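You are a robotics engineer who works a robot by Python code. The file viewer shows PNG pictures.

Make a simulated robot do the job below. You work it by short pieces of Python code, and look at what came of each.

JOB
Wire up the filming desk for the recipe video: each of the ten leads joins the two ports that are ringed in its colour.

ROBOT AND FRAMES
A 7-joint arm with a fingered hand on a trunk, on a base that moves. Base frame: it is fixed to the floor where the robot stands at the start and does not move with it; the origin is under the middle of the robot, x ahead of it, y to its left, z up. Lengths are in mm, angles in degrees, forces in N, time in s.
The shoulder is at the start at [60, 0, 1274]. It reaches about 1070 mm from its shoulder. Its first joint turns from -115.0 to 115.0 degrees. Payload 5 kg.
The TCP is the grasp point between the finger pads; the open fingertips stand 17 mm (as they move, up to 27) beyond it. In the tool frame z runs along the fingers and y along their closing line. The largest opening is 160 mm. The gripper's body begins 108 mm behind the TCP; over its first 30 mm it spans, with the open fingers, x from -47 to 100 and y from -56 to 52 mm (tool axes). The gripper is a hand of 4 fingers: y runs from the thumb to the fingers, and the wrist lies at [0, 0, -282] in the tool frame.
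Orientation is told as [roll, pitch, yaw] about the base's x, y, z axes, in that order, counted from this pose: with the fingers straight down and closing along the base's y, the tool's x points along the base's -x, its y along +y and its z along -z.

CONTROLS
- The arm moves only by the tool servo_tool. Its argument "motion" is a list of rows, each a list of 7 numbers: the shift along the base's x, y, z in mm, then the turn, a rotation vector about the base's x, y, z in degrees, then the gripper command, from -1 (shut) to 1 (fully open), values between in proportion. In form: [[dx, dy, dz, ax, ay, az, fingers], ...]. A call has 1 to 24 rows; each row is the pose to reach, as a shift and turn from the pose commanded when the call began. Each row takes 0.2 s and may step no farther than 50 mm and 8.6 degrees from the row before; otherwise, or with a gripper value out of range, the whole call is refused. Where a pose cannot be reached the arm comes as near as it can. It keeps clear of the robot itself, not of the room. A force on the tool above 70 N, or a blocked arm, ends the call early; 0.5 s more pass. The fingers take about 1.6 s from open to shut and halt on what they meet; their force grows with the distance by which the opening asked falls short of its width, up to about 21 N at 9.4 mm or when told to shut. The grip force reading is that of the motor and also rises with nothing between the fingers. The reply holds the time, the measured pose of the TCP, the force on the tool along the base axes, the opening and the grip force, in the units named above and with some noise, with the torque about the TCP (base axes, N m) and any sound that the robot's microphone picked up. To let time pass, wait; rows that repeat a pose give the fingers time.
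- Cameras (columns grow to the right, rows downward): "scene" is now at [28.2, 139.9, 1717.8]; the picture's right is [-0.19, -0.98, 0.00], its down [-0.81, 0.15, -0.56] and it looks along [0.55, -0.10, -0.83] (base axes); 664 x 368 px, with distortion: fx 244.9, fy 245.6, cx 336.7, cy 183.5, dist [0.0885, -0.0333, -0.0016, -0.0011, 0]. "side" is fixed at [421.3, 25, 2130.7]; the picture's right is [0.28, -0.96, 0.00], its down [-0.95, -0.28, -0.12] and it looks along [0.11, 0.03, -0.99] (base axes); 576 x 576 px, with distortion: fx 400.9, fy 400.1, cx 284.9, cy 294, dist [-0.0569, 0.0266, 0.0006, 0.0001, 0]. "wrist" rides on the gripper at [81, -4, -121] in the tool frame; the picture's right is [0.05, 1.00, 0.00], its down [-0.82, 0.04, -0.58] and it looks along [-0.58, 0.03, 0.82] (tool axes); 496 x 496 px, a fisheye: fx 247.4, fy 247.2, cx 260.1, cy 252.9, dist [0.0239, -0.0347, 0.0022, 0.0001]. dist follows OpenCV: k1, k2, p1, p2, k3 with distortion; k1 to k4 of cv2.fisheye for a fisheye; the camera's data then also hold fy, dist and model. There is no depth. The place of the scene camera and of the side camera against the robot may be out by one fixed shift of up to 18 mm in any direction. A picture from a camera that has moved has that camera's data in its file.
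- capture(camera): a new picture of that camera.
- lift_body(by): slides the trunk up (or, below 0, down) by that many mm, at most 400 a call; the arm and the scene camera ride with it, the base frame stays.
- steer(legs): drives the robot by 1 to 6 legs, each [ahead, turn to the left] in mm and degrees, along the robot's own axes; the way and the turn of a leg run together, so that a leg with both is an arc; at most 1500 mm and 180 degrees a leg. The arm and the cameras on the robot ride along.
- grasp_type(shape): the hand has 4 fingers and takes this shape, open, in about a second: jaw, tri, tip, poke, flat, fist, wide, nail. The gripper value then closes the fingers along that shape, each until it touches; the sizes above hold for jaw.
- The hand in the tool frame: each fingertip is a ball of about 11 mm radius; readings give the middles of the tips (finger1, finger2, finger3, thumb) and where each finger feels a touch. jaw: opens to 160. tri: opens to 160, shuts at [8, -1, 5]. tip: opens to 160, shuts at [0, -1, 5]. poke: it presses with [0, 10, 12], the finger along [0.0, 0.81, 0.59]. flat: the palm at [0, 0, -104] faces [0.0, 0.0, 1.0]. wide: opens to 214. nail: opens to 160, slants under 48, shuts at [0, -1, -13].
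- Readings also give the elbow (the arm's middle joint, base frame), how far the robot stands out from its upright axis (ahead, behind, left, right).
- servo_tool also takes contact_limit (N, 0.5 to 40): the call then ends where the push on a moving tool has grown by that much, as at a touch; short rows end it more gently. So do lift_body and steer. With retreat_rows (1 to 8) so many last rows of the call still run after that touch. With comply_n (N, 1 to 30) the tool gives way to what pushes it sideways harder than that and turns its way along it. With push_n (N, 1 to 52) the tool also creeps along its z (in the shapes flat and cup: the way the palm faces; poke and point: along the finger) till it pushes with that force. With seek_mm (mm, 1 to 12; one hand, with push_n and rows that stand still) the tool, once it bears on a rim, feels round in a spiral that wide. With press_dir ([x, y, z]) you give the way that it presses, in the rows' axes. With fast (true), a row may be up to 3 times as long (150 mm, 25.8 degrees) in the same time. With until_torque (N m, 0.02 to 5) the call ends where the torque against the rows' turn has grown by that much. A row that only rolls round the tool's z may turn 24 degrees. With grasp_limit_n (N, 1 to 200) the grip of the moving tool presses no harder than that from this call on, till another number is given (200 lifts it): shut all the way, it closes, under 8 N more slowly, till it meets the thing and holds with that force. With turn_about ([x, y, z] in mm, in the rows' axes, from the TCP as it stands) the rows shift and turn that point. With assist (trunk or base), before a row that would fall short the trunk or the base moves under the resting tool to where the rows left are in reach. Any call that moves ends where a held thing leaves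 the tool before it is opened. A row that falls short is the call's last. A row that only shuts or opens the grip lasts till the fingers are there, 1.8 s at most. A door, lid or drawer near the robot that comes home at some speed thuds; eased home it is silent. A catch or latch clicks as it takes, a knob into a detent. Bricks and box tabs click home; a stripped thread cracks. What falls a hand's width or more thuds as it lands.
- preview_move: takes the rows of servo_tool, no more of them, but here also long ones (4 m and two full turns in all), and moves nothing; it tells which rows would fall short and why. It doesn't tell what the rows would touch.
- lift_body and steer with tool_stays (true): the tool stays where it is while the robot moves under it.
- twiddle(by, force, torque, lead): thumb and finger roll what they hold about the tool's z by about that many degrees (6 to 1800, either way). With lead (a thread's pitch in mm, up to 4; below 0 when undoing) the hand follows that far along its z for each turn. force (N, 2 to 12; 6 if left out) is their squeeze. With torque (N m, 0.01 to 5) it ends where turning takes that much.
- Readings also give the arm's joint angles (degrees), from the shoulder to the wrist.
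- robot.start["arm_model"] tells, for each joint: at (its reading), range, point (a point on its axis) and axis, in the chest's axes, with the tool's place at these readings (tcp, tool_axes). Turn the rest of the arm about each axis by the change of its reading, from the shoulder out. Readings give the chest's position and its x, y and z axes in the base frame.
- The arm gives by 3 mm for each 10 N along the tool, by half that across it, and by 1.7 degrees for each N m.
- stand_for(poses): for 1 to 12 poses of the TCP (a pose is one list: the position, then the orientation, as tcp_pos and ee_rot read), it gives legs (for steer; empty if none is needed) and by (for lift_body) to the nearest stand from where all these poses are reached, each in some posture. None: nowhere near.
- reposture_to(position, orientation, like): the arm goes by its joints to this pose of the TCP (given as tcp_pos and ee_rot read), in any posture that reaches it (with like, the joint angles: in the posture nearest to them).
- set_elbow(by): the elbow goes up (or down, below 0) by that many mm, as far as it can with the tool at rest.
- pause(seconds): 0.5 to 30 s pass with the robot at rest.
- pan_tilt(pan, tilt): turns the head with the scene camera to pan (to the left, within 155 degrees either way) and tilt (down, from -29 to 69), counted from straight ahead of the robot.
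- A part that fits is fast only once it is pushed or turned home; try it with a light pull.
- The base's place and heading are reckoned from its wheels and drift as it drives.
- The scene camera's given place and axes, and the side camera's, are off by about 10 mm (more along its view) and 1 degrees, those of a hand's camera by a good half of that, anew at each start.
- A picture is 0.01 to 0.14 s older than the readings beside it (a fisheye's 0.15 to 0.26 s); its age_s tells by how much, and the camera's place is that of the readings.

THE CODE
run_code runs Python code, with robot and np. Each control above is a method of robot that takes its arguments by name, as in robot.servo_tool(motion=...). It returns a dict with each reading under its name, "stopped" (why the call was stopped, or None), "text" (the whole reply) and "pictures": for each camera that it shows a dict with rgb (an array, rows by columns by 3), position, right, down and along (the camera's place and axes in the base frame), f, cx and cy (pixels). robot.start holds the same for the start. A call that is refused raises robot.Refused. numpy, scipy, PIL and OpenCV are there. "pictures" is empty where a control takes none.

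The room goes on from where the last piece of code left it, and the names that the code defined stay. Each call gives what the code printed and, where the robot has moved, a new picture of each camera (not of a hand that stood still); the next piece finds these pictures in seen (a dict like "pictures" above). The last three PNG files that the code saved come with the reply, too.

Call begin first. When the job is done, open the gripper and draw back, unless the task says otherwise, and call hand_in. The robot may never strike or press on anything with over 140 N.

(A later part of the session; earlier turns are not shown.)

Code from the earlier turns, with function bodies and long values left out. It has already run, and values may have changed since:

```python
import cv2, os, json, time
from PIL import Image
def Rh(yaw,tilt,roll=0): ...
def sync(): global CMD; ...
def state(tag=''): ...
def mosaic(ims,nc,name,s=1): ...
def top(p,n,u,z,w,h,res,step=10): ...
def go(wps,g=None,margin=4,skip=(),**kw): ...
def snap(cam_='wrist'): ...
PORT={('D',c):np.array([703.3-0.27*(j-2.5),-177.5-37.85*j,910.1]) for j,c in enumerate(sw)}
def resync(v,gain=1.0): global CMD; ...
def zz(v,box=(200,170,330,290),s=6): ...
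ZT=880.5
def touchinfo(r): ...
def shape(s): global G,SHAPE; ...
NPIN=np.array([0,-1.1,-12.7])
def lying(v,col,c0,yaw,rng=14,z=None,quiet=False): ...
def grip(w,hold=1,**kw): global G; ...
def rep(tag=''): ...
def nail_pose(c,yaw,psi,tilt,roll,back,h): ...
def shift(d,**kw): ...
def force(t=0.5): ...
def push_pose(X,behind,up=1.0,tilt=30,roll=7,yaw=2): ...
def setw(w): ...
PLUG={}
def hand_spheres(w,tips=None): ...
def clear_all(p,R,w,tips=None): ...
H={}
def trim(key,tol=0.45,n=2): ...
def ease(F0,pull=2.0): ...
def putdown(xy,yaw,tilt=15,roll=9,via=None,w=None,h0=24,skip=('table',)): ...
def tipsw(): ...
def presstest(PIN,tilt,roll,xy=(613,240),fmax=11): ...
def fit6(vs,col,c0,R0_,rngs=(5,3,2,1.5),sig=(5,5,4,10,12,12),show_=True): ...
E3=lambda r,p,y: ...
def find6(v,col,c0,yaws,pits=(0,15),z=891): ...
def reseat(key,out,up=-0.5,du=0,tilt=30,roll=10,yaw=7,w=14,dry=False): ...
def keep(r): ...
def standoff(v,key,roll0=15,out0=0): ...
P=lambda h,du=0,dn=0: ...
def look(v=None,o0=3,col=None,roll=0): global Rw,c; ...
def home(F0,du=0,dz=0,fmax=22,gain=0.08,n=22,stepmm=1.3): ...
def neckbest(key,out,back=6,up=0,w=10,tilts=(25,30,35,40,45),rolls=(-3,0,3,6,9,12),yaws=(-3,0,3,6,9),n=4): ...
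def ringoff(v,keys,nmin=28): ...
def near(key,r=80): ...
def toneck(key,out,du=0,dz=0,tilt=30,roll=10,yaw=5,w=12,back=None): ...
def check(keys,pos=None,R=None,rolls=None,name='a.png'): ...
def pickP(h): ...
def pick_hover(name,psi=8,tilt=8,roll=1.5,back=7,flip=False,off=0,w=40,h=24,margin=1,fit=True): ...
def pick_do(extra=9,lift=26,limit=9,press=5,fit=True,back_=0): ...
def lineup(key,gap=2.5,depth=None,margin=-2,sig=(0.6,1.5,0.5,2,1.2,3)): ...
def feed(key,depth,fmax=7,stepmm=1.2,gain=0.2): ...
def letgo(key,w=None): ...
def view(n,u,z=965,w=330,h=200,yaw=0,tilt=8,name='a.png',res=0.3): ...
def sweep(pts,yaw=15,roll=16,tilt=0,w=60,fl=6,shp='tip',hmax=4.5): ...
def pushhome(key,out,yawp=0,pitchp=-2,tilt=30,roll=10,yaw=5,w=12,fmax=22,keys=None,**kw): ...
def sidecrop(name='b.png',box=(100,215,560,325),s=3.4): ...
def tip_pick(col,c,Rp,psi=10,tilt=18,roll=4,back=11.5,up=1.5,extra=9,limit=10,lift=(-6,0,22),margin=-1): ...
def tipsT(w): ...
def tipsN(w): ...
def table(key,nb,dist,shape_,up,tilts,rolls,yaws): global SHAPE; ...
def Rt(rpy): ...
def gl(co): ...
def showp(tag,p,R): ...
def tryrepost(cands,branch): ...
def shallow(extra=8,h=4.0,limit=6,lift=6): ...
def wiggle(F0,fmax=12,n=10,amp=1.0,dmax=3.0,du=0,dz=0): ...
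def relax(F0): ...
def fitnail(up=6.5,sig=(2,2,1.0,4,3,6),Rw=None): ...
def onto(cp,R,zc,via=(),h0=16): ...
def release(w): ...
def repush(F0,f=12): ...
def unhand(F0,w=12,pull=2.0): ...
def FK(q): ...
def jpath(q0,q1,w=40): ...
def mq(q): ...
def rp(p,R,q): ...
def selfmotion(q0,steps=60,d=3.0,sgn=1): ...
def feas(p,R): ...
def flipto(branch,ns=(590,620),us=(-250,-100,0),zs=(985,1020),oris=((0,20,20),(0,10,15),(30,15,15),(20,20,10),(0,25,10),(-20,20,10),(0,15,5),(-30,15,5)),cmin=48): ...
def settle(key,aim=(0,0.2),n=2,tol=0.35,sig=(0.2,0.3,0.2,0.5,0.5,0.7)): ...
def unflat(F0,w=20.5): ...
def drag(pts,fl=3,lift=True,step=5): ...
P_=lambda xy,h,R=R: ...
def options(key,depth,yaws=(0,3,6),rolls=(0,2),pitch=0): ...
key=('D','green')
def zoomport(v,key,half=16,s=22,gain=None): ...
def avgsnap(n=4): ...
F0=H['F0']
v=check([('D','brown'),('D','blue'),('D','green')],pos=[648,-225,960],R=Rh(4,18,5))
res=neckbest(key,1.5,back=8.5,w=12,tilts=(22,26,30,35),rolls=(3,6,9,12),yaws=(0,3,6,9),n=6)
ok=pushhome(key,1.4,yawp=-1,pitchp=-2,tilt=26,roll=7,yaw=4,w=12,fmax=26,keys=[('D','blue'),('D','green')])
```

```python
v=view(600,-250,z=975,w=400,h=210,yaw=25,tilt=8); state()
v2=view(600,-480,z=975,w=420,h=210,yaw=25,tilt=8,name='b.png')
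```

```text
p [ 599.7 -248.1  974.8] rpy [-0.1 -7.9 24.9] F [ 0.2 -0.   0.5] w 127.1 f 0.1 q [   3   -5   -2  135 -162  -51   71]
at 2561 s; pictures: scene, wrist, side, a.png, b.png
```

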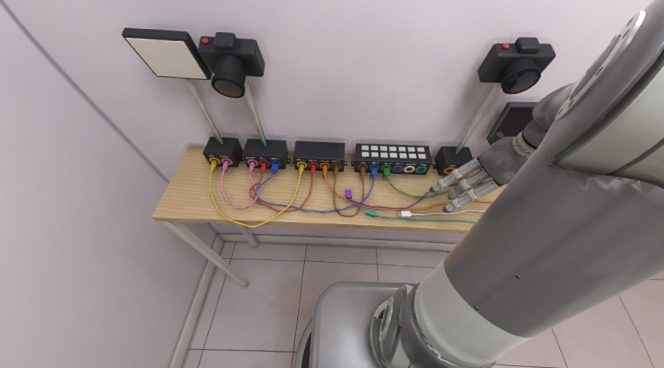

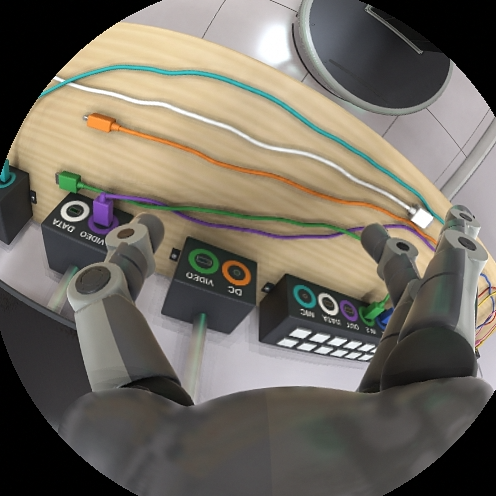

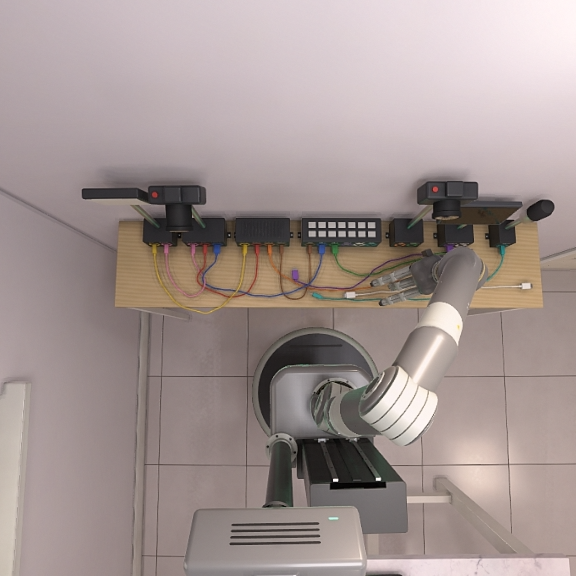

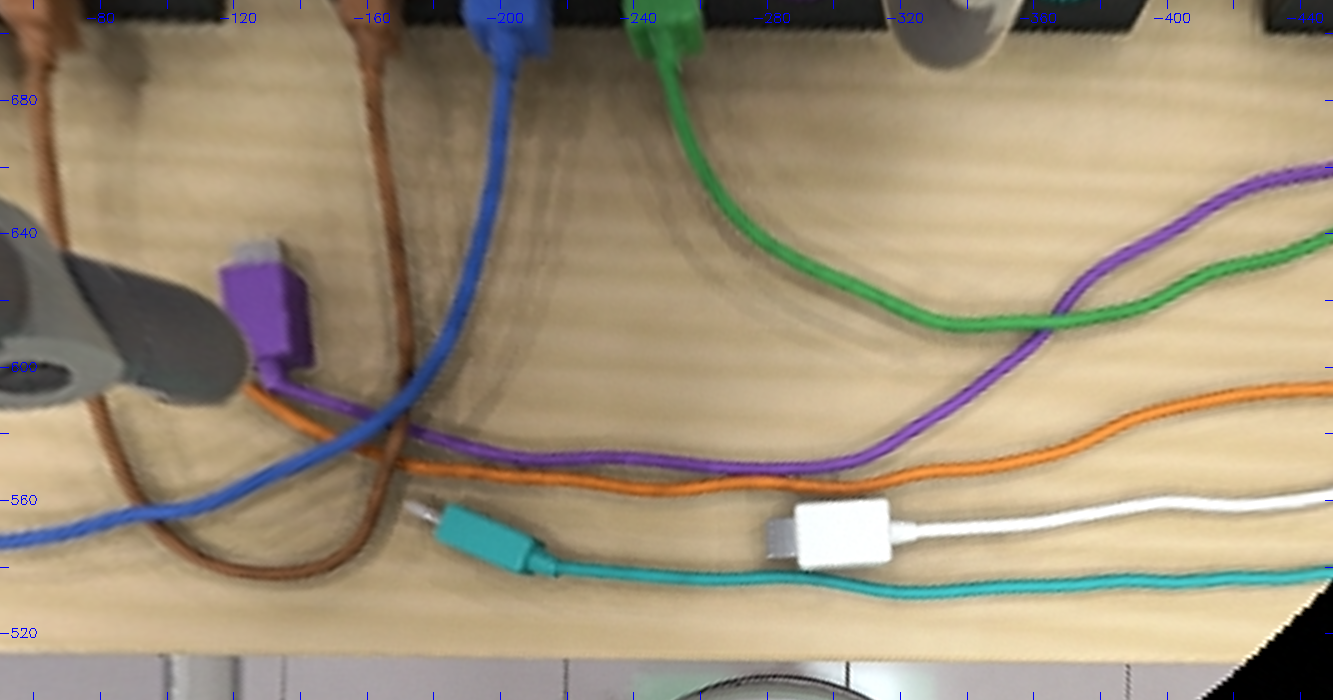

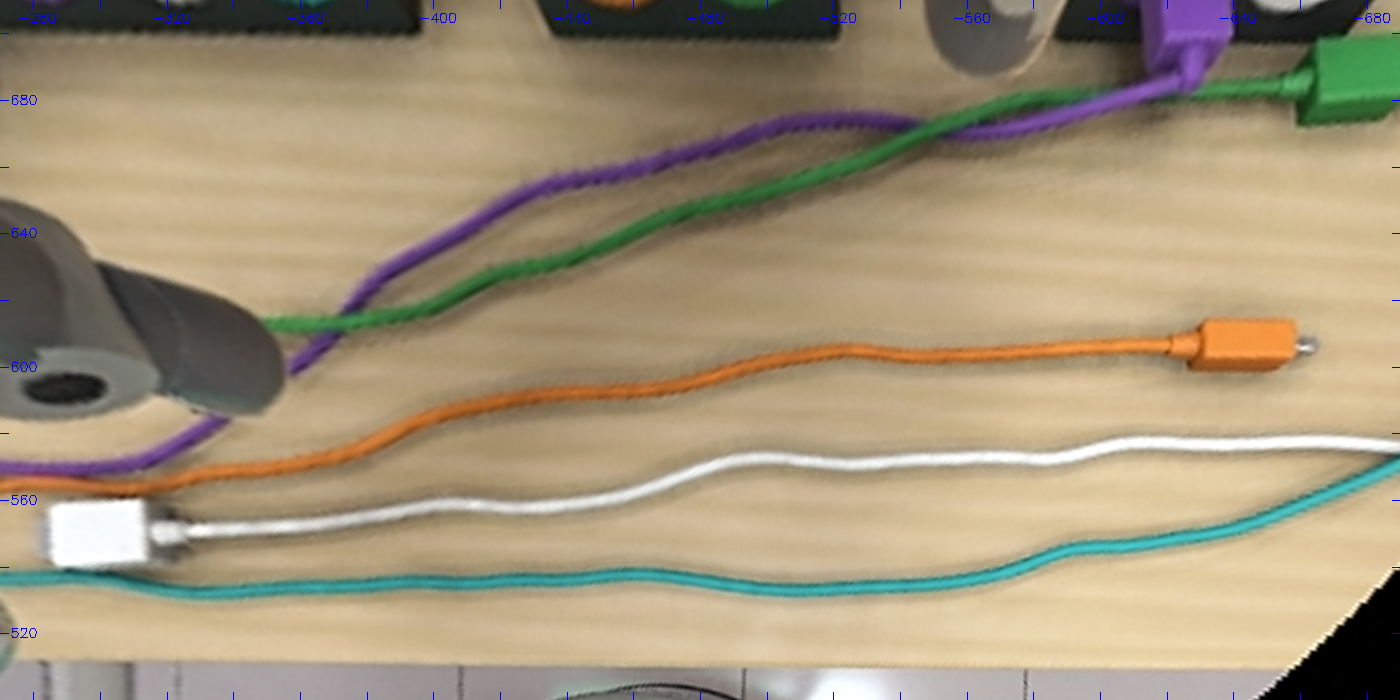

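```python
setw(60); go([((590,-400,968),Rh(45,5,8))],margin=4)
v0,v1=sweep([(598,-392),(570,-385),(568,-360)],yaw=75,roll=12,tilt=3,w=60,fl=3.5)
v=view(595,-340,z=965,w=260,h=160,yaw=60,tilt=5,res=0.25); state()
```

```text
thumb down at 2.9
   th at [7.8, -47.9, 18.2] rel [ 7.9 -6.  13.7] world [ 600.7 -399.5  880.5]
swept p [ 529.4 -350.8  908. ] rpy [12.2 -3.1 74.6] F [-0.2  0.1  0.5] w 59.7 f 0.0 q [  11    9  -11  132 -160  -61    7]
 p [ 594.9 -340.9  962.7] rpy [ 0.3 -5.3 59.7] F [0.  0.  0.1] w 130.2 f 0.0 q [   9    1  -11  129 -158  -57   22]
at 2580 s; pictures: scene, wrist, side, a.png
```

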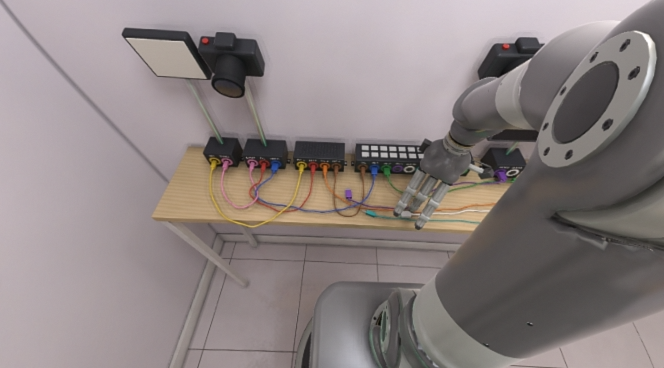

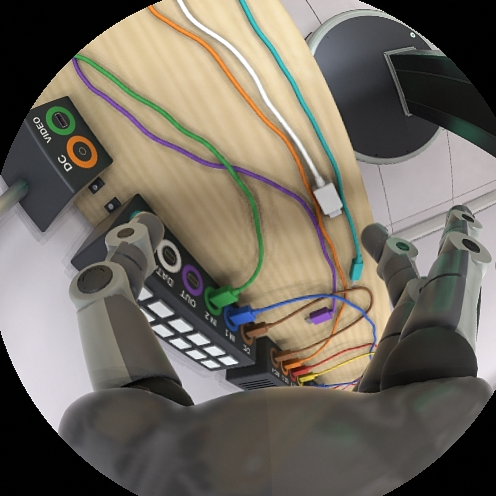

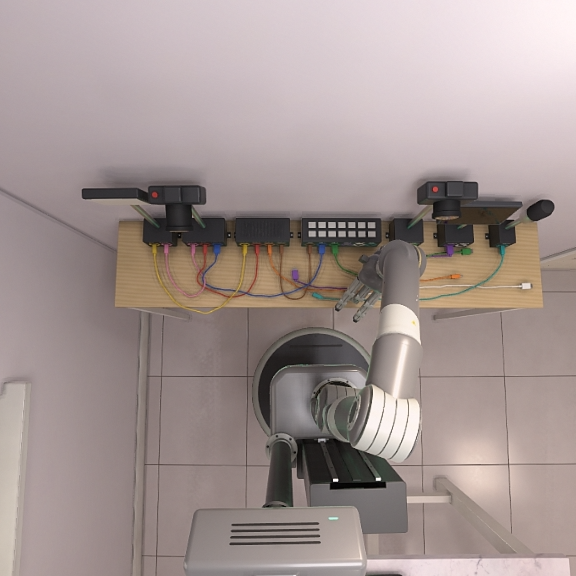

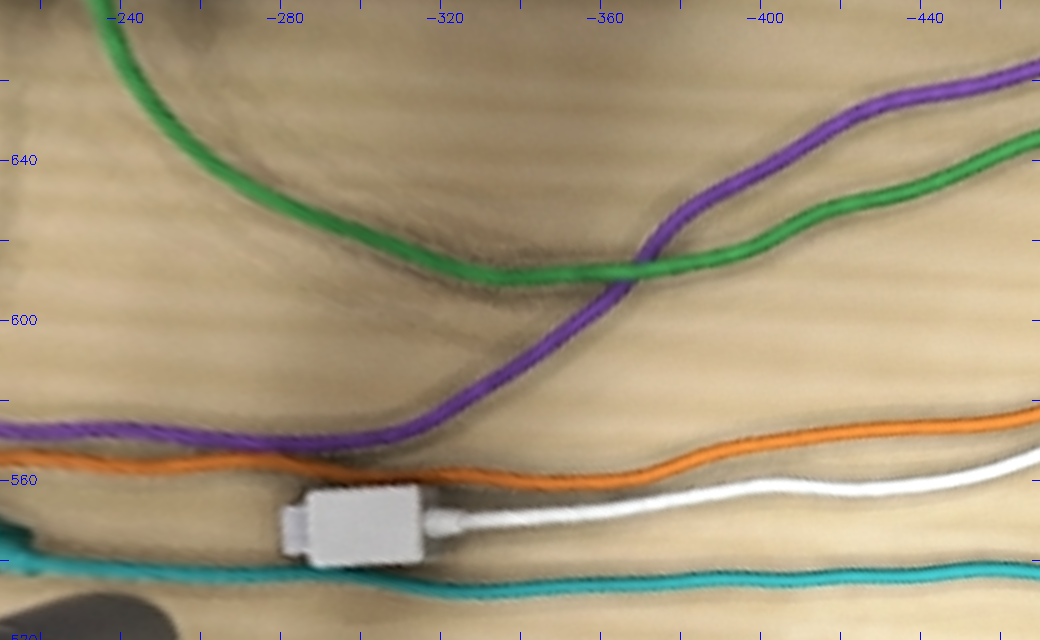

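```python
setw(60); shape('nail'); setw(20)
def cordpose(xy,yaw,h,tilt=1,roll=1.0):
    R=Rh(yaw,tilt,roll); return np.array([xy[0],xy[1],ZT+11.1+h])-R@NPIN,R
xy=(587.5,-336); yw=120
print({k:x for k,x in clear_all(*cordpose(xy,yw,0),10).items() if k[1]!='table'})
go([cordpose(xy,yw,50),cordpose(xy,yw,16)],margin=1,step=20); setw(9); v=snap(); resync(v,.8)
go([cordpose(xy,yw,8)],margin=None,step=4); v=snap(); resync(v,.6)
r=go([cordpose(xy,yw,-4)],step=1.5,margin=None,contact_limit=2.5,quiet=True); touchinfo(r); v0=snap(); m=v0['tcp']+v0['R']@NPIN; print('pinch',m.round(1),round(m[2]-ZT,1))
mosaic([cv2.resize(zz(v,(200,190,320,310),5),(600,600)),cv2.resize(zz(v0,(200,190,320,310),5),(600,600))],2,'a.png')
```

```text
{}
pinch [ 587.9 -335.8  892.3] 11.8
at 2594 s; pictures: scene, wrist, side, a.png
```

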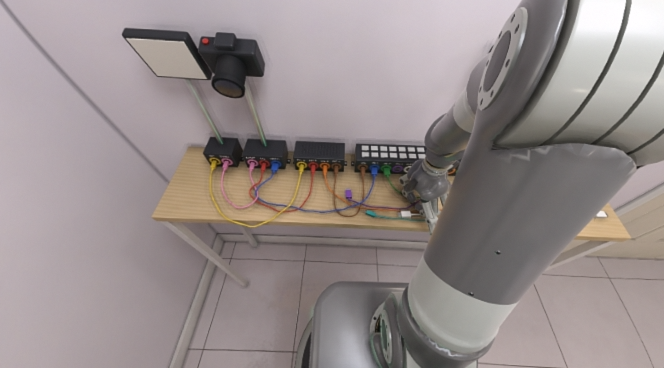

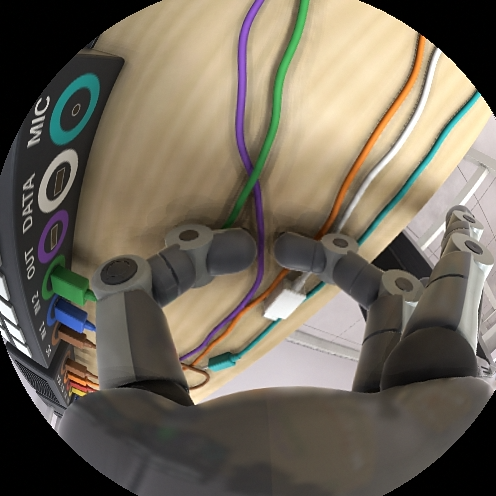

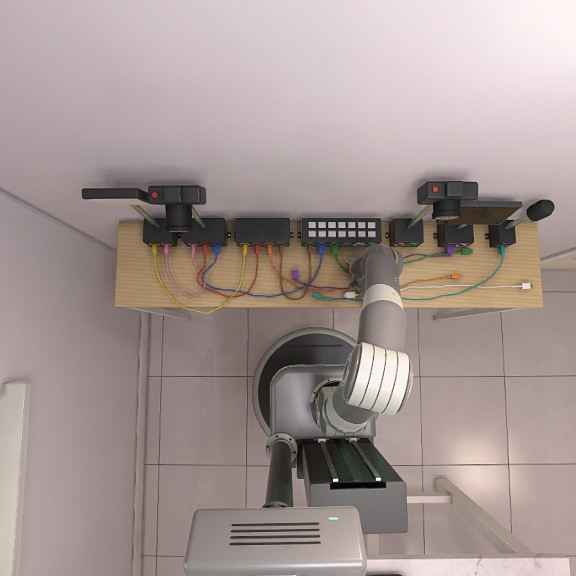

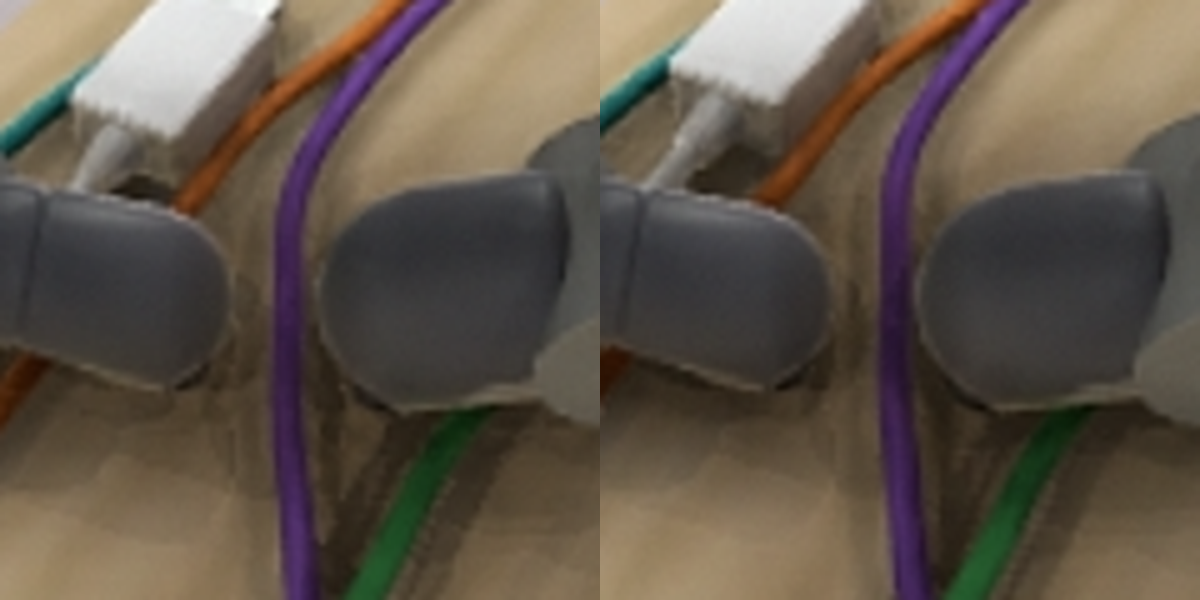

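```python
grip(0,grasp_limit_n=5,push_n=4); sync(); v1=snap(); rep('shut5')
grip(0,hold=2,grasp_limit_n=200); rep('shut21'); 
shift([0,0,11],step=3); force(); v2=snap(); rep('up')
mosaic([cv2.resize(zz(x,(200,170,320,310),5),(600,700)) for x in (v1,v2)],2,'a.png')
```

```text
shut5 p [ 586.5 -335.3  880.5] rpy [  1.6  -0.7 119.7] F [1.7 0.5 5.1] w 0.0 f 5.1 q [  -2   12  -18  133 -164  -44  -38]
   tips [[30.1, 112.9, -4.3], [0.4, 6.4, -11.4], [-29.9, 107.7, -2.9], [0.1, -11.1, -12.9]]
   f1 at [33.2, 106.8, 1.8] rel [ 3.1 -6.1  6.1] world [ 510.2 -417.1  881.3]
shut21 p [ 585.5 -335.5  880.7] rpy [  2.   -0.7 119.6] F [-0.1 -0.3  6.5] w 0.0 f 20.7 q [  -2   12  -18  133 -164  -44  -37]
   tips [[30.1, 109.9, -4.6], [0.4, 6.4, -11.4], [-29.4, 95.3, 3.8], [0.1, -11.1, -12.9]]
   f1 at [33.4, 106.3, 2.4] rel [ 3.3 -3.6  7. ] world [ 509.6 -417.1  881.6]
up p [ 585.4 -336.1  889.9] rpy [  1.8  -0.8 119.8] F [-0.5 -0.4  1.6] w 0.0 f 14.7 q [  -2   10  -18  132 -164  -46  -36]
   tips [[30.8, 97.9, 3.4], [0.1, 7.0, -10.6], [-30.3, 95.3, 5.4], [0.1, -11.1, -12.9]]
   f1 at [29.6, 97.1, 11.9] rel [-1.2 -0.8  8.5] world [ 515.6 -410.1  880.6]
at 2600 s; pictures: scene, wrist, side, a.png
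```

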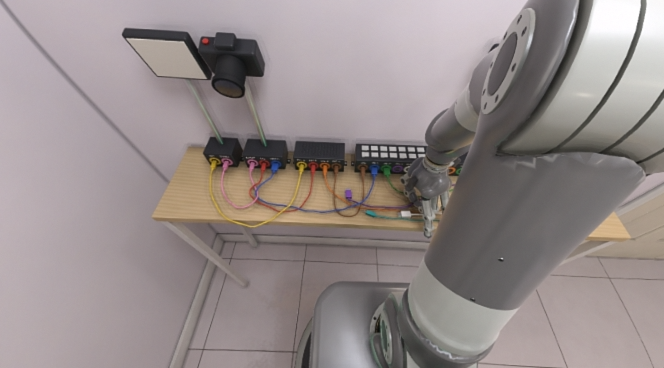

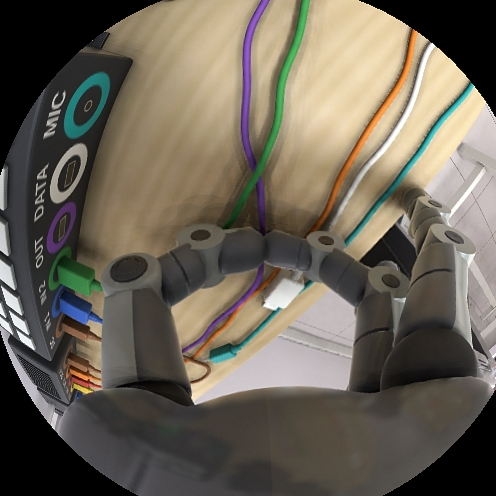

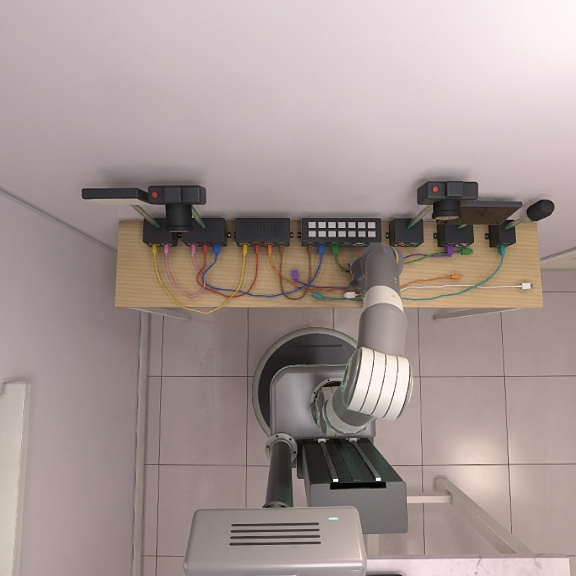

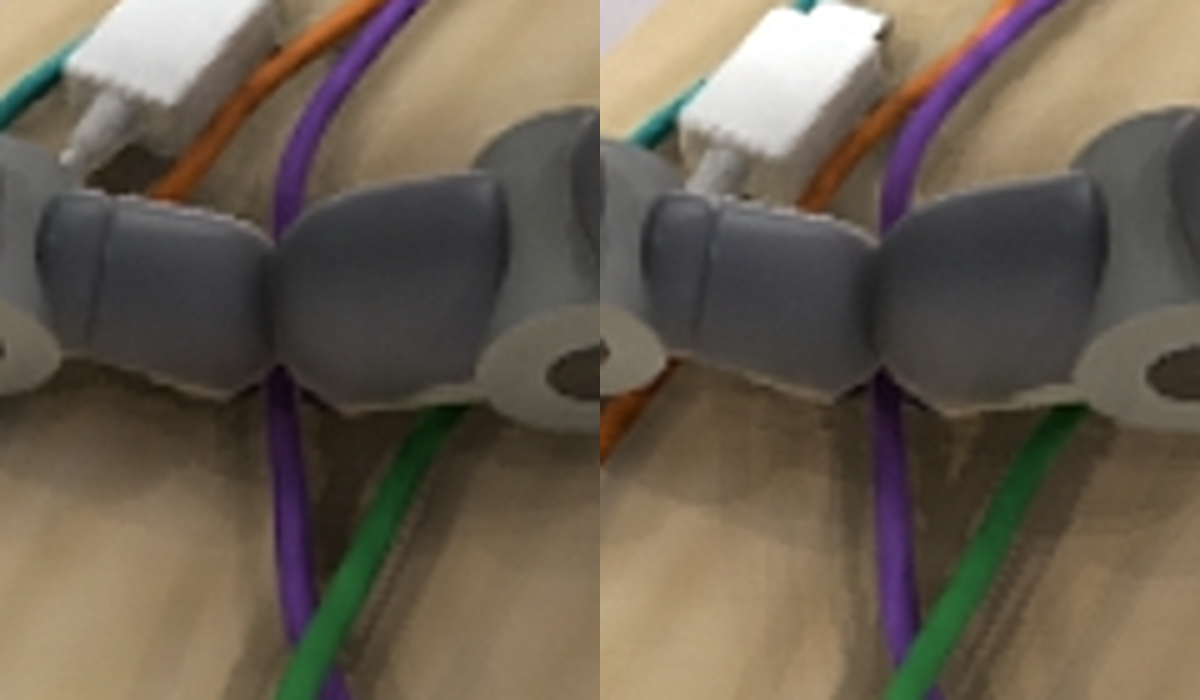

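```python
shift([0,0,14],step=4)
r=go([cordpose((592,-365),114,24),cordpose((595,-405),108,24)],step=6,astep=2,margin=1,contact_limit=3); v1=snap(); state('a')
Image.fromarray(top(v1,600,-300,886,400,200,0.35,20)).save('a.png')
```

```text
a p [ 593.  -406.4  901. ] rpy [  0.9  -1.4 108.1] F [ 0.   0.2 -0. ] w 0.0 f 9.1 q [   4   13  -23  128 -159  -49  -37]
at 2604 s; pictures: scene, wrist, side, a.png
```

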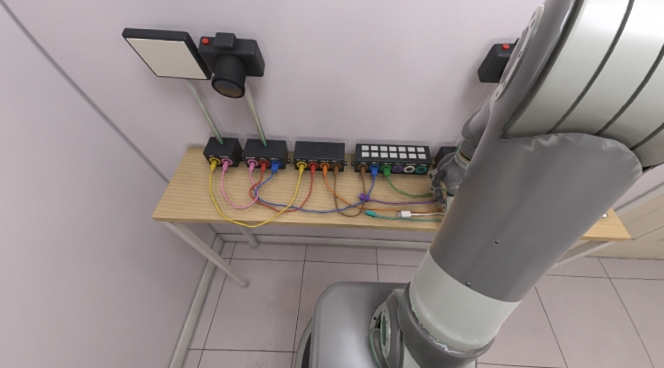

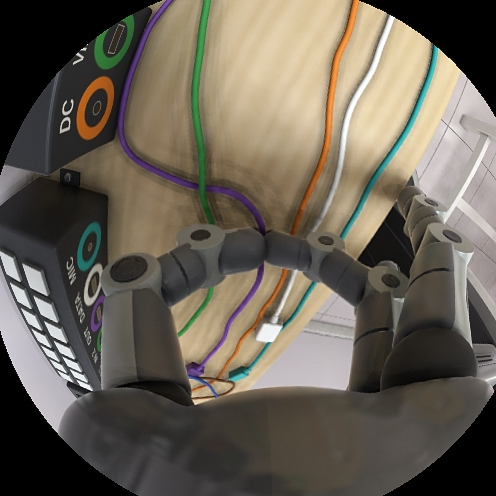

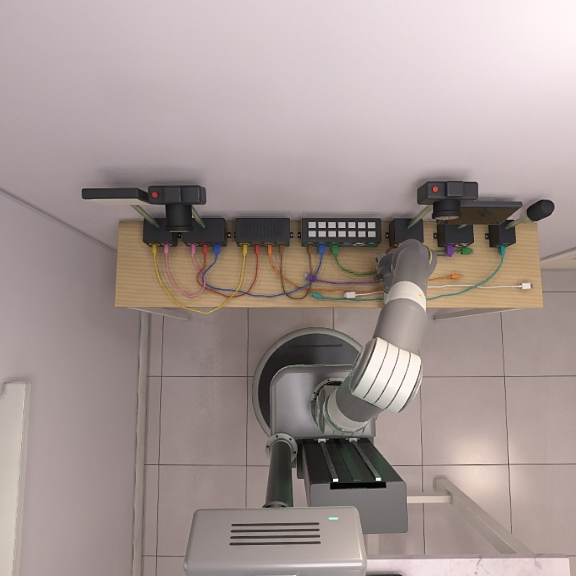

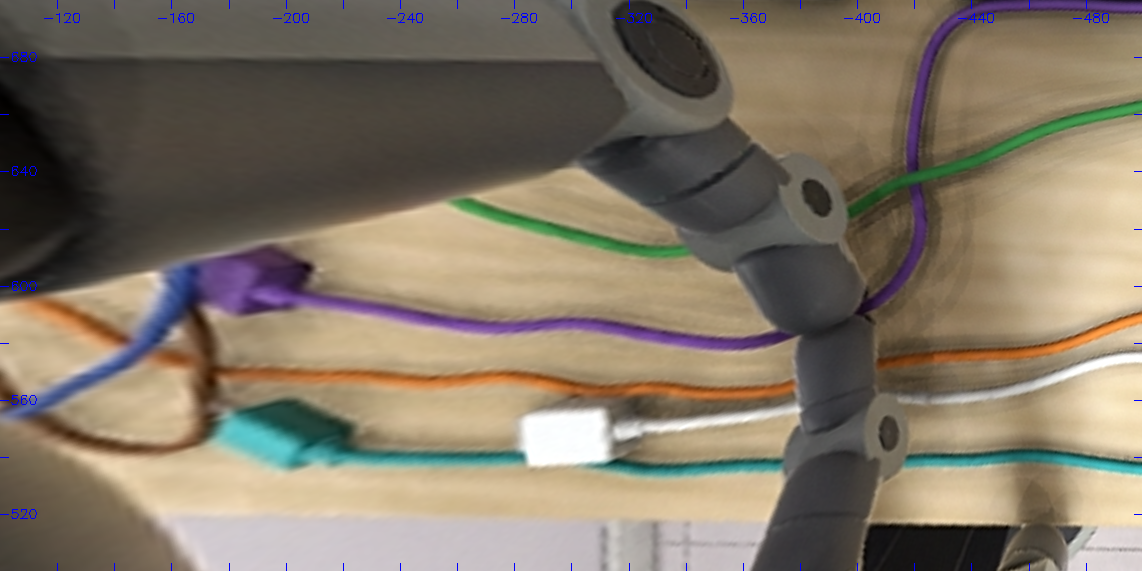

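```python
r=go([cordpose((594,-440),102,24),cordpose((590,-472),98,22)],step=6,astep=2,margin=1,contact_limit=3); v1=snap(); state('a')
Image.fromarray(top(v1,610,-380,886,440,220,0.35,20)).save('a.png')
```

```text
a p [ 587.5 -473.   899.5] rpy [ 1.  -1.3 98.2] F [ 0.2 -0.1 -0.1] w 0.0 f 9.3 q [  10   17  -26  123 -155  -51  -38]
at 2608 s; pictures: scene, wrist, side, a.png
```

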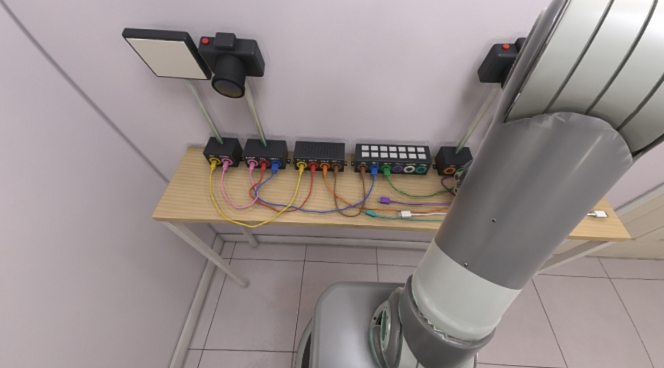

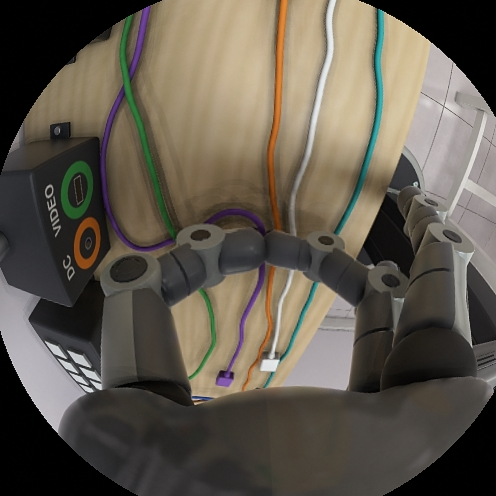

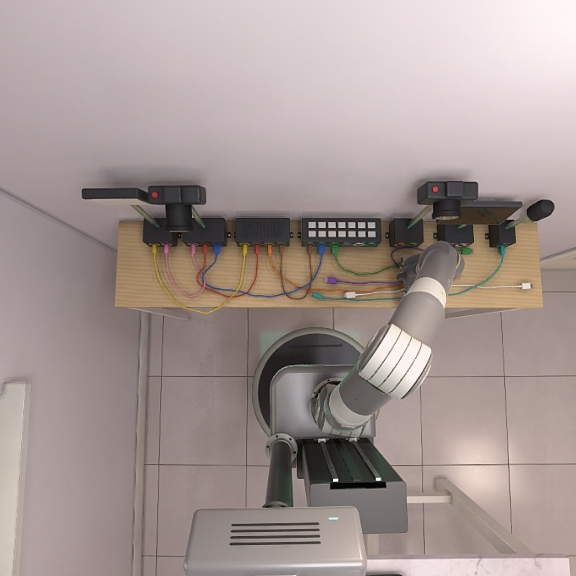

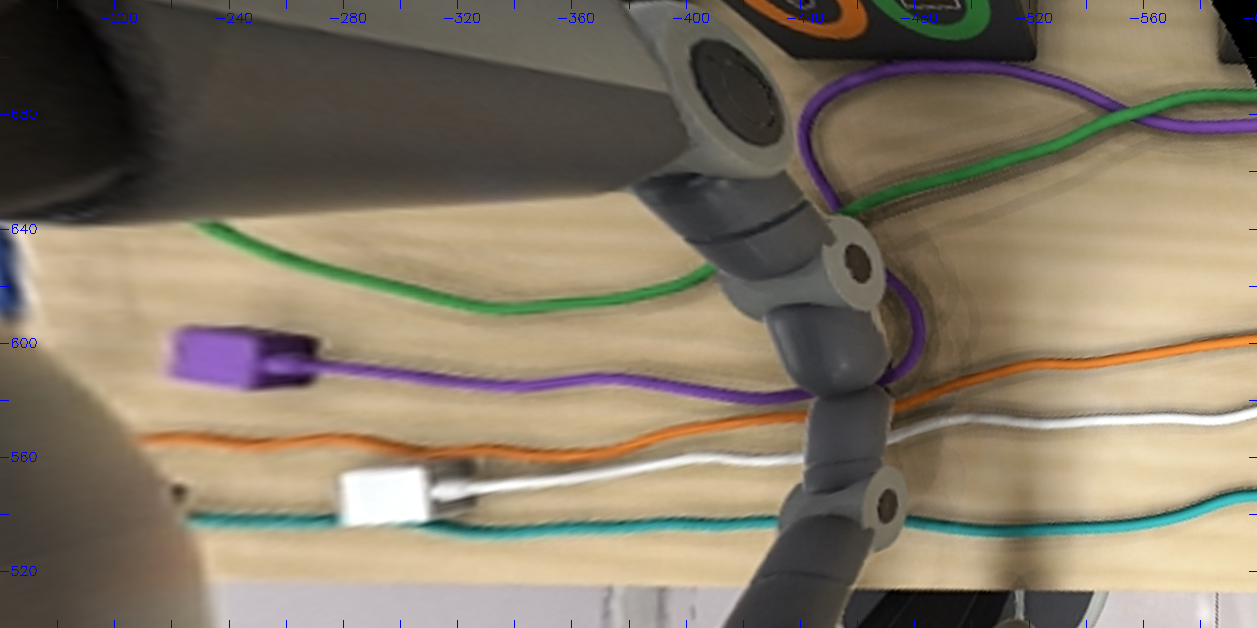

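```python
r=go([cordpose((570,-466),110,22),cordpose((548,-452),125,20)],step=6,astep=2.5,margin=1,contact_limit=3); v1=snap()
go([cordpose((548,-452),125,12)],step=4,margin=None,contact_limit=2); setw(22); force(); v2=snap(); rep()
go([cordpose((550,-450),122,45)],step=8,margin=None); v=snap(); resync(v,.8)
Image.fromarray(np.vstack([top(x,610,-400,886,440,220,0.4,20) for x in (v1,v)])).save('b.png')
v=view(600,-330,z=978,w=440,h=210,yaw=40,tilt=8); state()
```

```text
p [ 545.9 -453.6  889.2] rpy [  0.9  -0.9 124.8] F [ 0.2 -0.1 -0.1] w 21.6 f 0.0 q [  12   12  -24  131 -161  -46  -63]
   tips [[30.0, 124.4, -14.9], [0.6, 21.8, -11.6], [-29.8, 125.2, -15.3], [0.2, -24.0, -13.5]]
 p [ 601.7 -331.   978.2] rpy [-0.1 -8.3 39.8] F [0.1 0.1 0.1] w 129.0 f 0.0 q [  -1   -2  -20  131 -157  -55   41]
at 2622 s; pictures: scene, wrist, side, b.png, a.png
```

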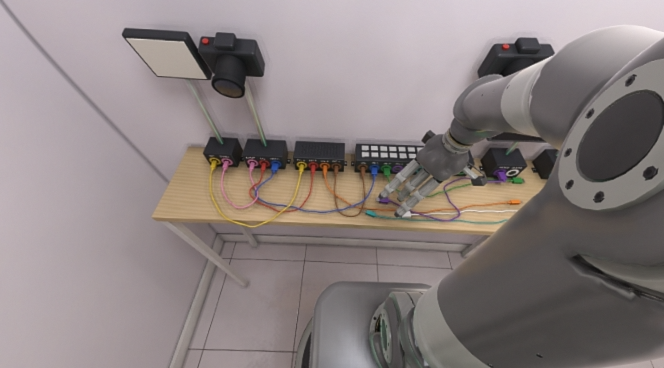

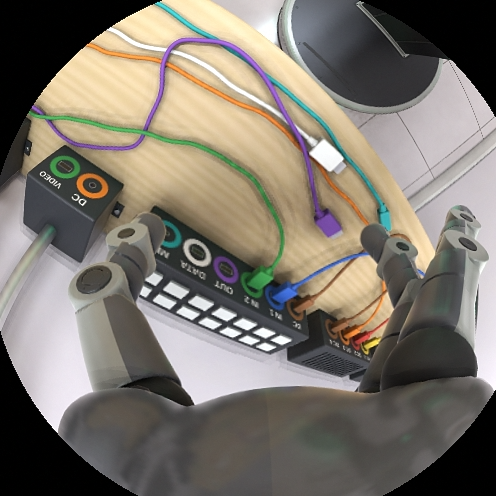

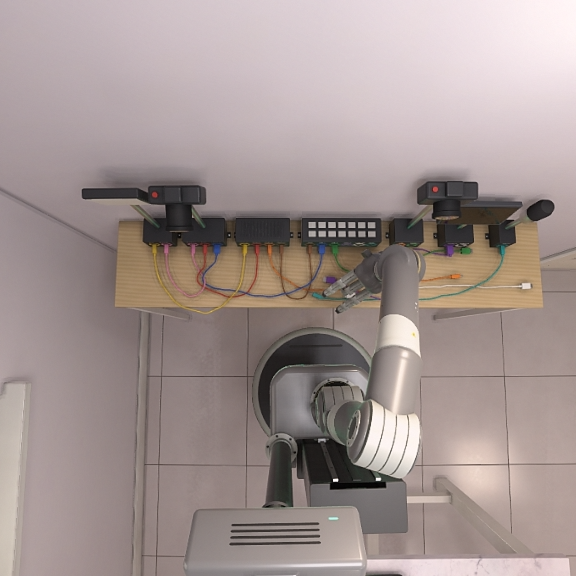

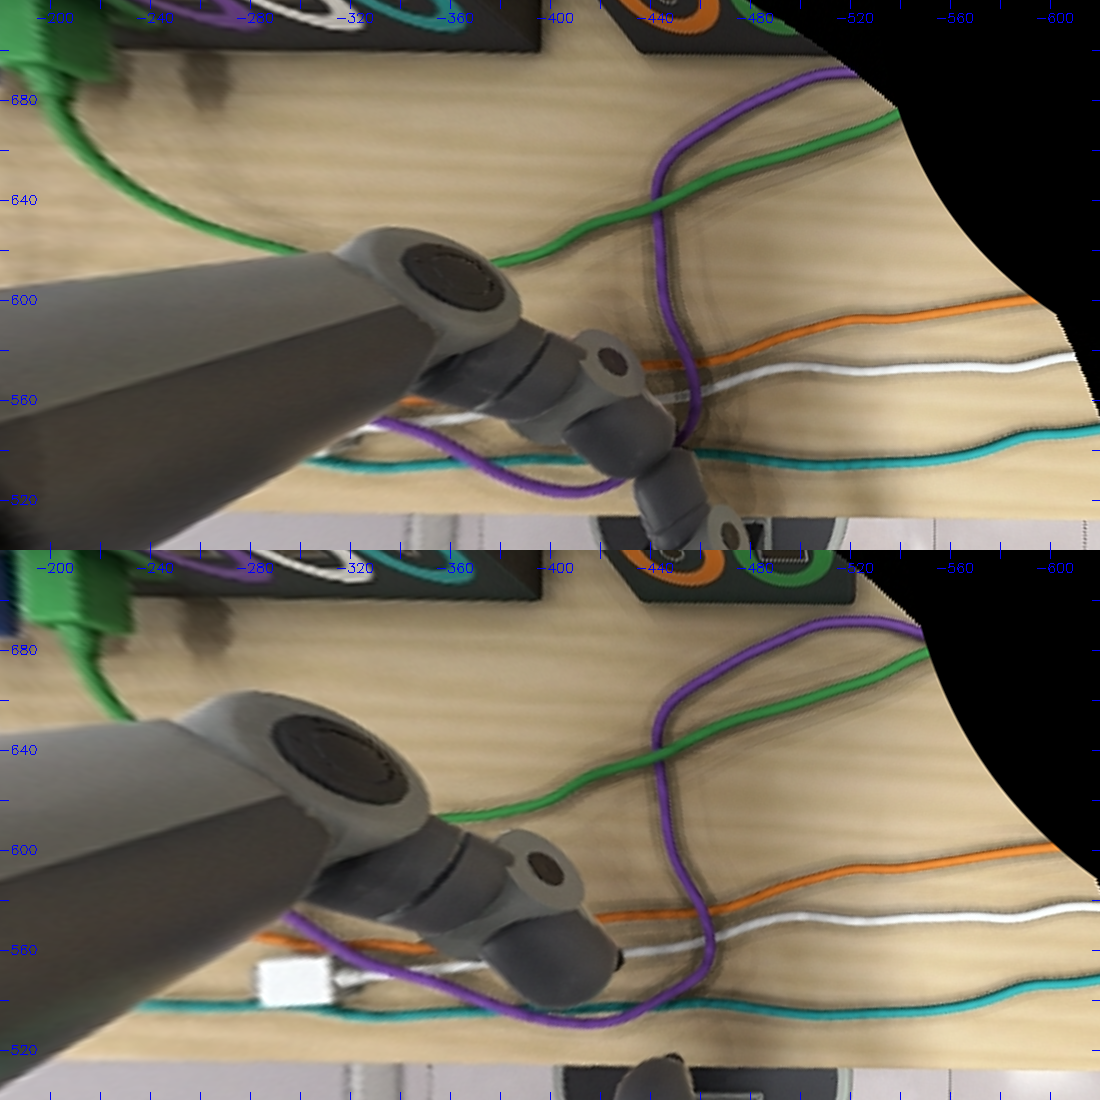

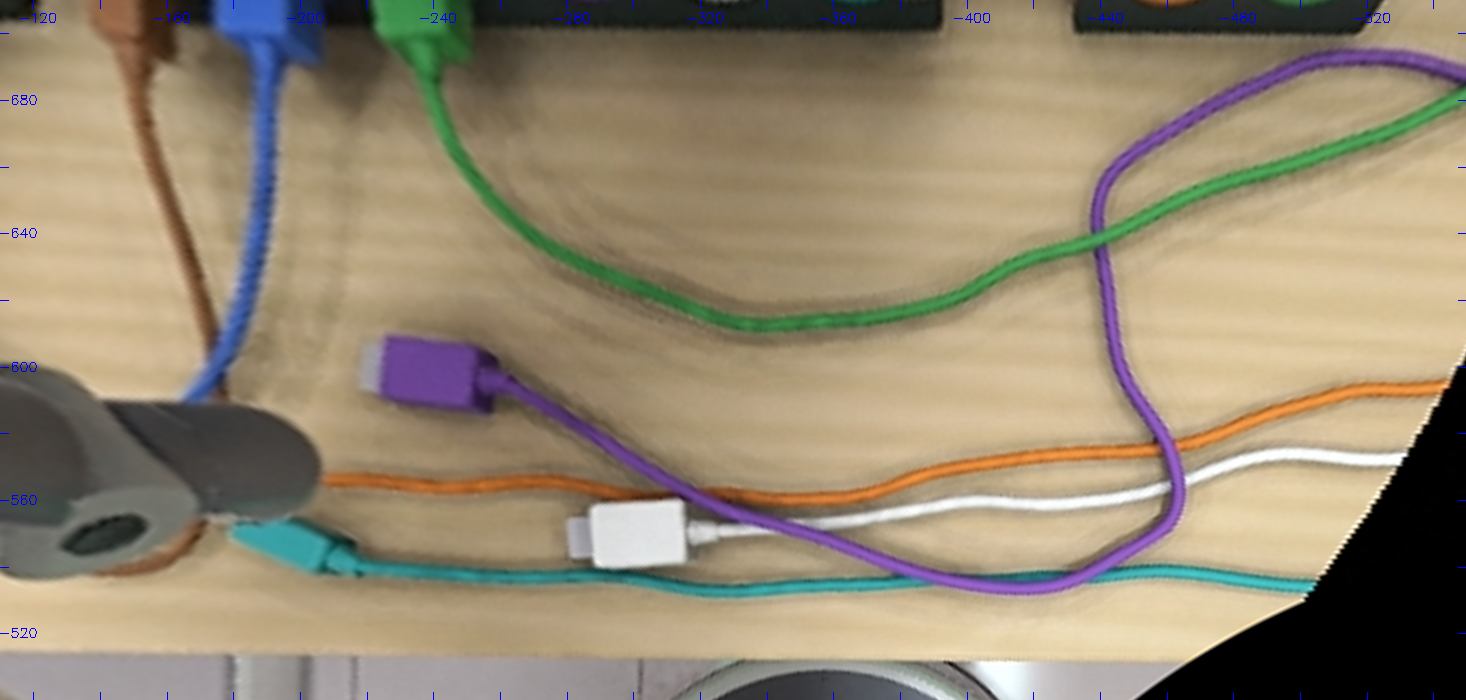

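```python
c,yaw,ov1=lying(v,'purple',(597.5,-242),85); PLUG['purple L']=(c,yaw)
setw(50)
v,ov=pick_hover('purple L',psi=0,tilt=3,roll=1.0,back=5,w=36)
cT,yT,ov2=lying(v,'teal',(548,-201),66); PLUG['teal L']=(cT,yT)
mosaic([ov1,ov,ov2],3,'a.png')
```

```text
purple lying at [ 597.3 -243.2  886.5] yaw 81.7 cover 0.71 n 50 med 0.44
purple lying at [ 595.6 -243.3  886.5] yaw 83.5 cover 0.81 n 52 med 0.24
hover p [ 595.  -247.   903.5] rpy [ 1.  -2.9 81.6] F [ 0.3 -0.   0.1] w 36.0 f 0.1 q [  -8    7  -13  134 -160  -47   11]
{('th', 'rDgreen'): -0.5, ('th', 'pDgreen'): 1.9}
teal lying at [ 547.3 -199.9  886.1] yaw 70.0 cover 0.22 n 18 med 0.17
at 2627 s; pictures: scene, wrist, side, a.png
```

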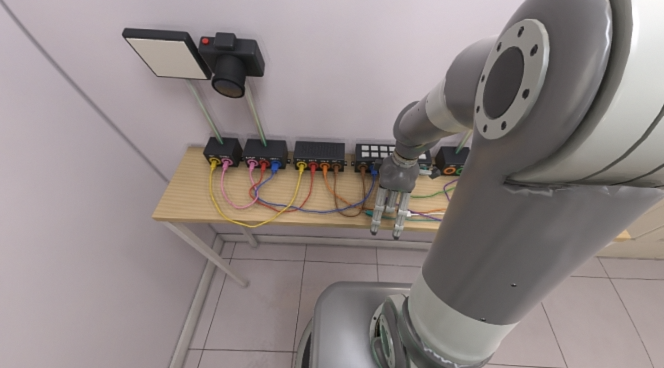

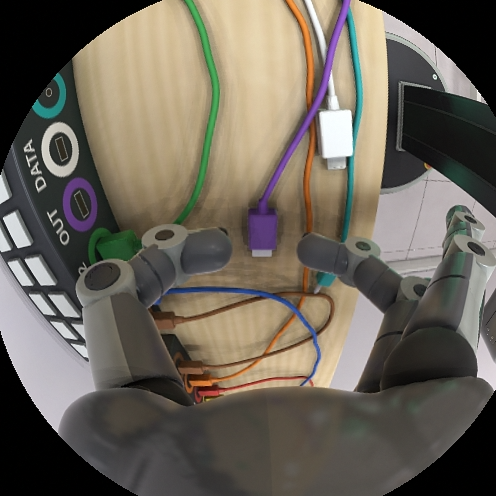

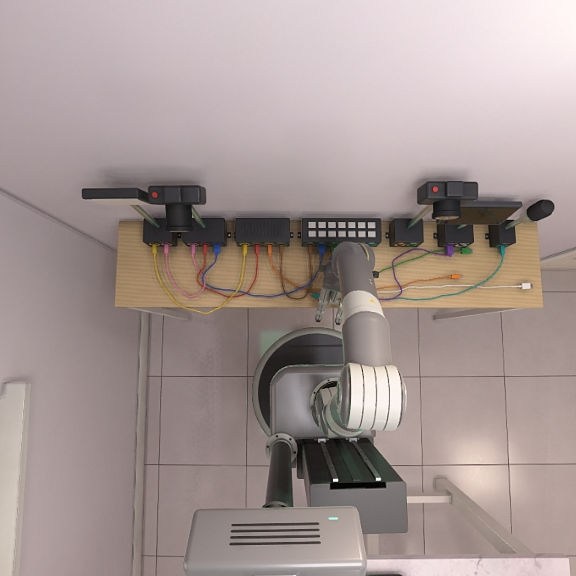

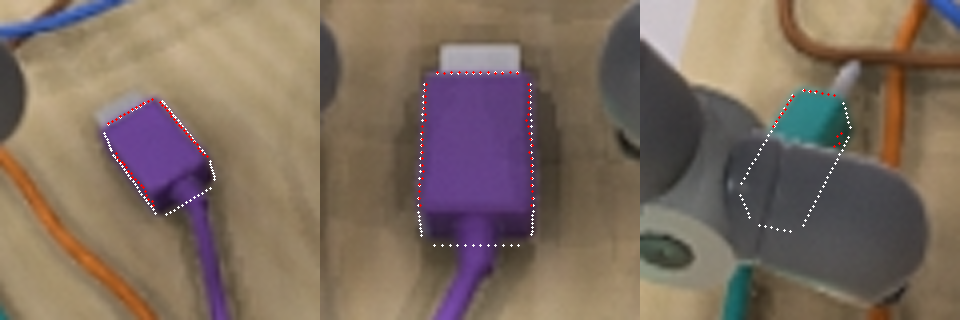

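```python
c,yaw=PLUG['purple L']
for psi in (-16,-10,8,12,16):
  for roll in (1,-1):
    p,R=nail_pose(c,yaw,psi,3,roll,4,0); print(psi,roll,{k:x for k,x in clear_all(p,R,26).items()})
S=hand_spheres(26)['th']; print(S.round(1))
```

```text
-16 1 {('th', 'table'): -0.7, ('f2', 'table'): 0.8, ('th', 'pDgreen'): 10.2, ('th', 'rDgreen'): 10.8}
-16 -1 {('f2', 'table'): -0.0, ('th', 'table'): 0.1}
-10 1 {('th', 'table'): -0.7, ('f2', 'table'): 0.8, ('th', 'rDgreen'): 5.3, ('th', 'pDgreen'): 5.4}
-10 -1 {('f2', 'table'): -0.0, ('th', 'table'): 0.1, ('th', 'rDgreen'): 6.9, ('th', 'pDgreen'): 7.7}
8 1 {('th', 'table'): -0.7, ('th', 'rDgreen'): -0.2, ('f2', 'table'): 0.8, ('th', 'pDgreen'): 1.8}
8 -1 {('f2', 'table'): -0.0, ('th', 'table'): 0.1, ('th', 'rDgreen'): 2.0, ('th', 'pDgreen'): 4.5}
12 1 {('th', 'table'): -0.7, ('f2', 'table'): 0.8, ('th', 'rDgreen'): 1.5, ('th', 'pDgreen'): 2.0, ('th', 'pDblue'): 10.0}
12 -1 {('f2', 'table'): -0.0, ('th', 'table'): 0.1, ('th', 'rDgreen'): 3.4, ('th', 'pDgreen'): 4.6}
16 1 {('th', 'table'): -0.7, ('f2', 'table'): 0.8, ('th', 'pDgreen'): 3.4, ('th', 'rDgreen'): 4.4, ('th', 'pDblue'): 7.0}
16 -1 {('f2', 'table'): -0.0, ('th', 'table'): 0.1, ('th', 'pDgreen'): 5.8, ('th', 'rDgreen'): 5.9, ('th', 'pDblue'): 9.3}
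[[   0.   -25.2  -13.5   12.2]
 [   0.   -30.7  -15.1   12.2]
 [   0.   -36.2  -16.6   12.2]
 [   0.   -41.7  -18.2   12.2]
 [   0.   -47.2  -19.8   12.2]
 [   0.   -47.2  -19.8   13. ]
 [   0.   -52.8  -27.6   13. ]
 [   0.   -58.5  -35.4   13. ]
 [   0.   -64.2  -43.2   13. ]
 [   0.   -69.8  -51.    13. ]
 [   0.   -69.8  -51.    15. ]
 [   0.   -61.1  -65.2   15. ]
 [   0.   -52.4  -79.5   15. ]
 [   0.   -43.7  -93.8   15. ]
 [   0.   -35.  -108.    15. ]]
at 2627 s; pictures: none, as the robot has not moved
```

```python
H.update(psi=14,roll=0.0,back=3)
go([pickP(22)],margin=1,step=8,astep=4); v=snap(); resync(v,.7)
cT,yT,ov2=lying(v,'teal',(548,-201),68)
ims=pick_do(extra=6.5,lift=24,limit=8,press=5); rep()
mosaic(ims,len(ims),'a.png',0.8)
```

```text
teal lying at [ 546.4 -199.2  886.1] yaw 67.5 cover 0.53 n 32 med 0.12
down: pinch height 10.6 off [-2.2 -1.2  4.6]
lifted p [ 594.3 -246.4  900.9] rpy [-0.1 -3.1 97.5] F [ 0.3  0.2 -0.4] w 16.3 f 7.9 q [  -7    8  -11  134 -161  -46   -4]
purple held: d [ 0.5  0.4 -0.1  1.2  0.5 -4.9] n 65 16 med 0.25 rpy [ 1.2  0.5 87.6] pinch [-3.4 -0.5  5.7]
skew 10.0
 p [ 594.3 -246.4  900.9] rpy [-0.1 -3.1 97.5] F [ 0.3  0.2 -0.4] w 16.3 f 7.9 q [  -7    8  -11  134 -161  -46   -4]
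   tips [[29.6, 94.4, 3.9], [0.2, 17.2, -13.0], [-29.9, 104.8, 0.1], [-0.5, -21.0, -15.0]]
   f2 at [1.0, 9.4, -13.0] rel [ 0.8 -7.8  0. ] world [ 585.2 -249.3  913.8]
   th at [-2.6, -10.7, -13.6] rel [-2.1 10.3  1.4] world [ 604.6 -243.2  914.6]
at 2639 s; pictures: scene, wrist, side, a.png
```

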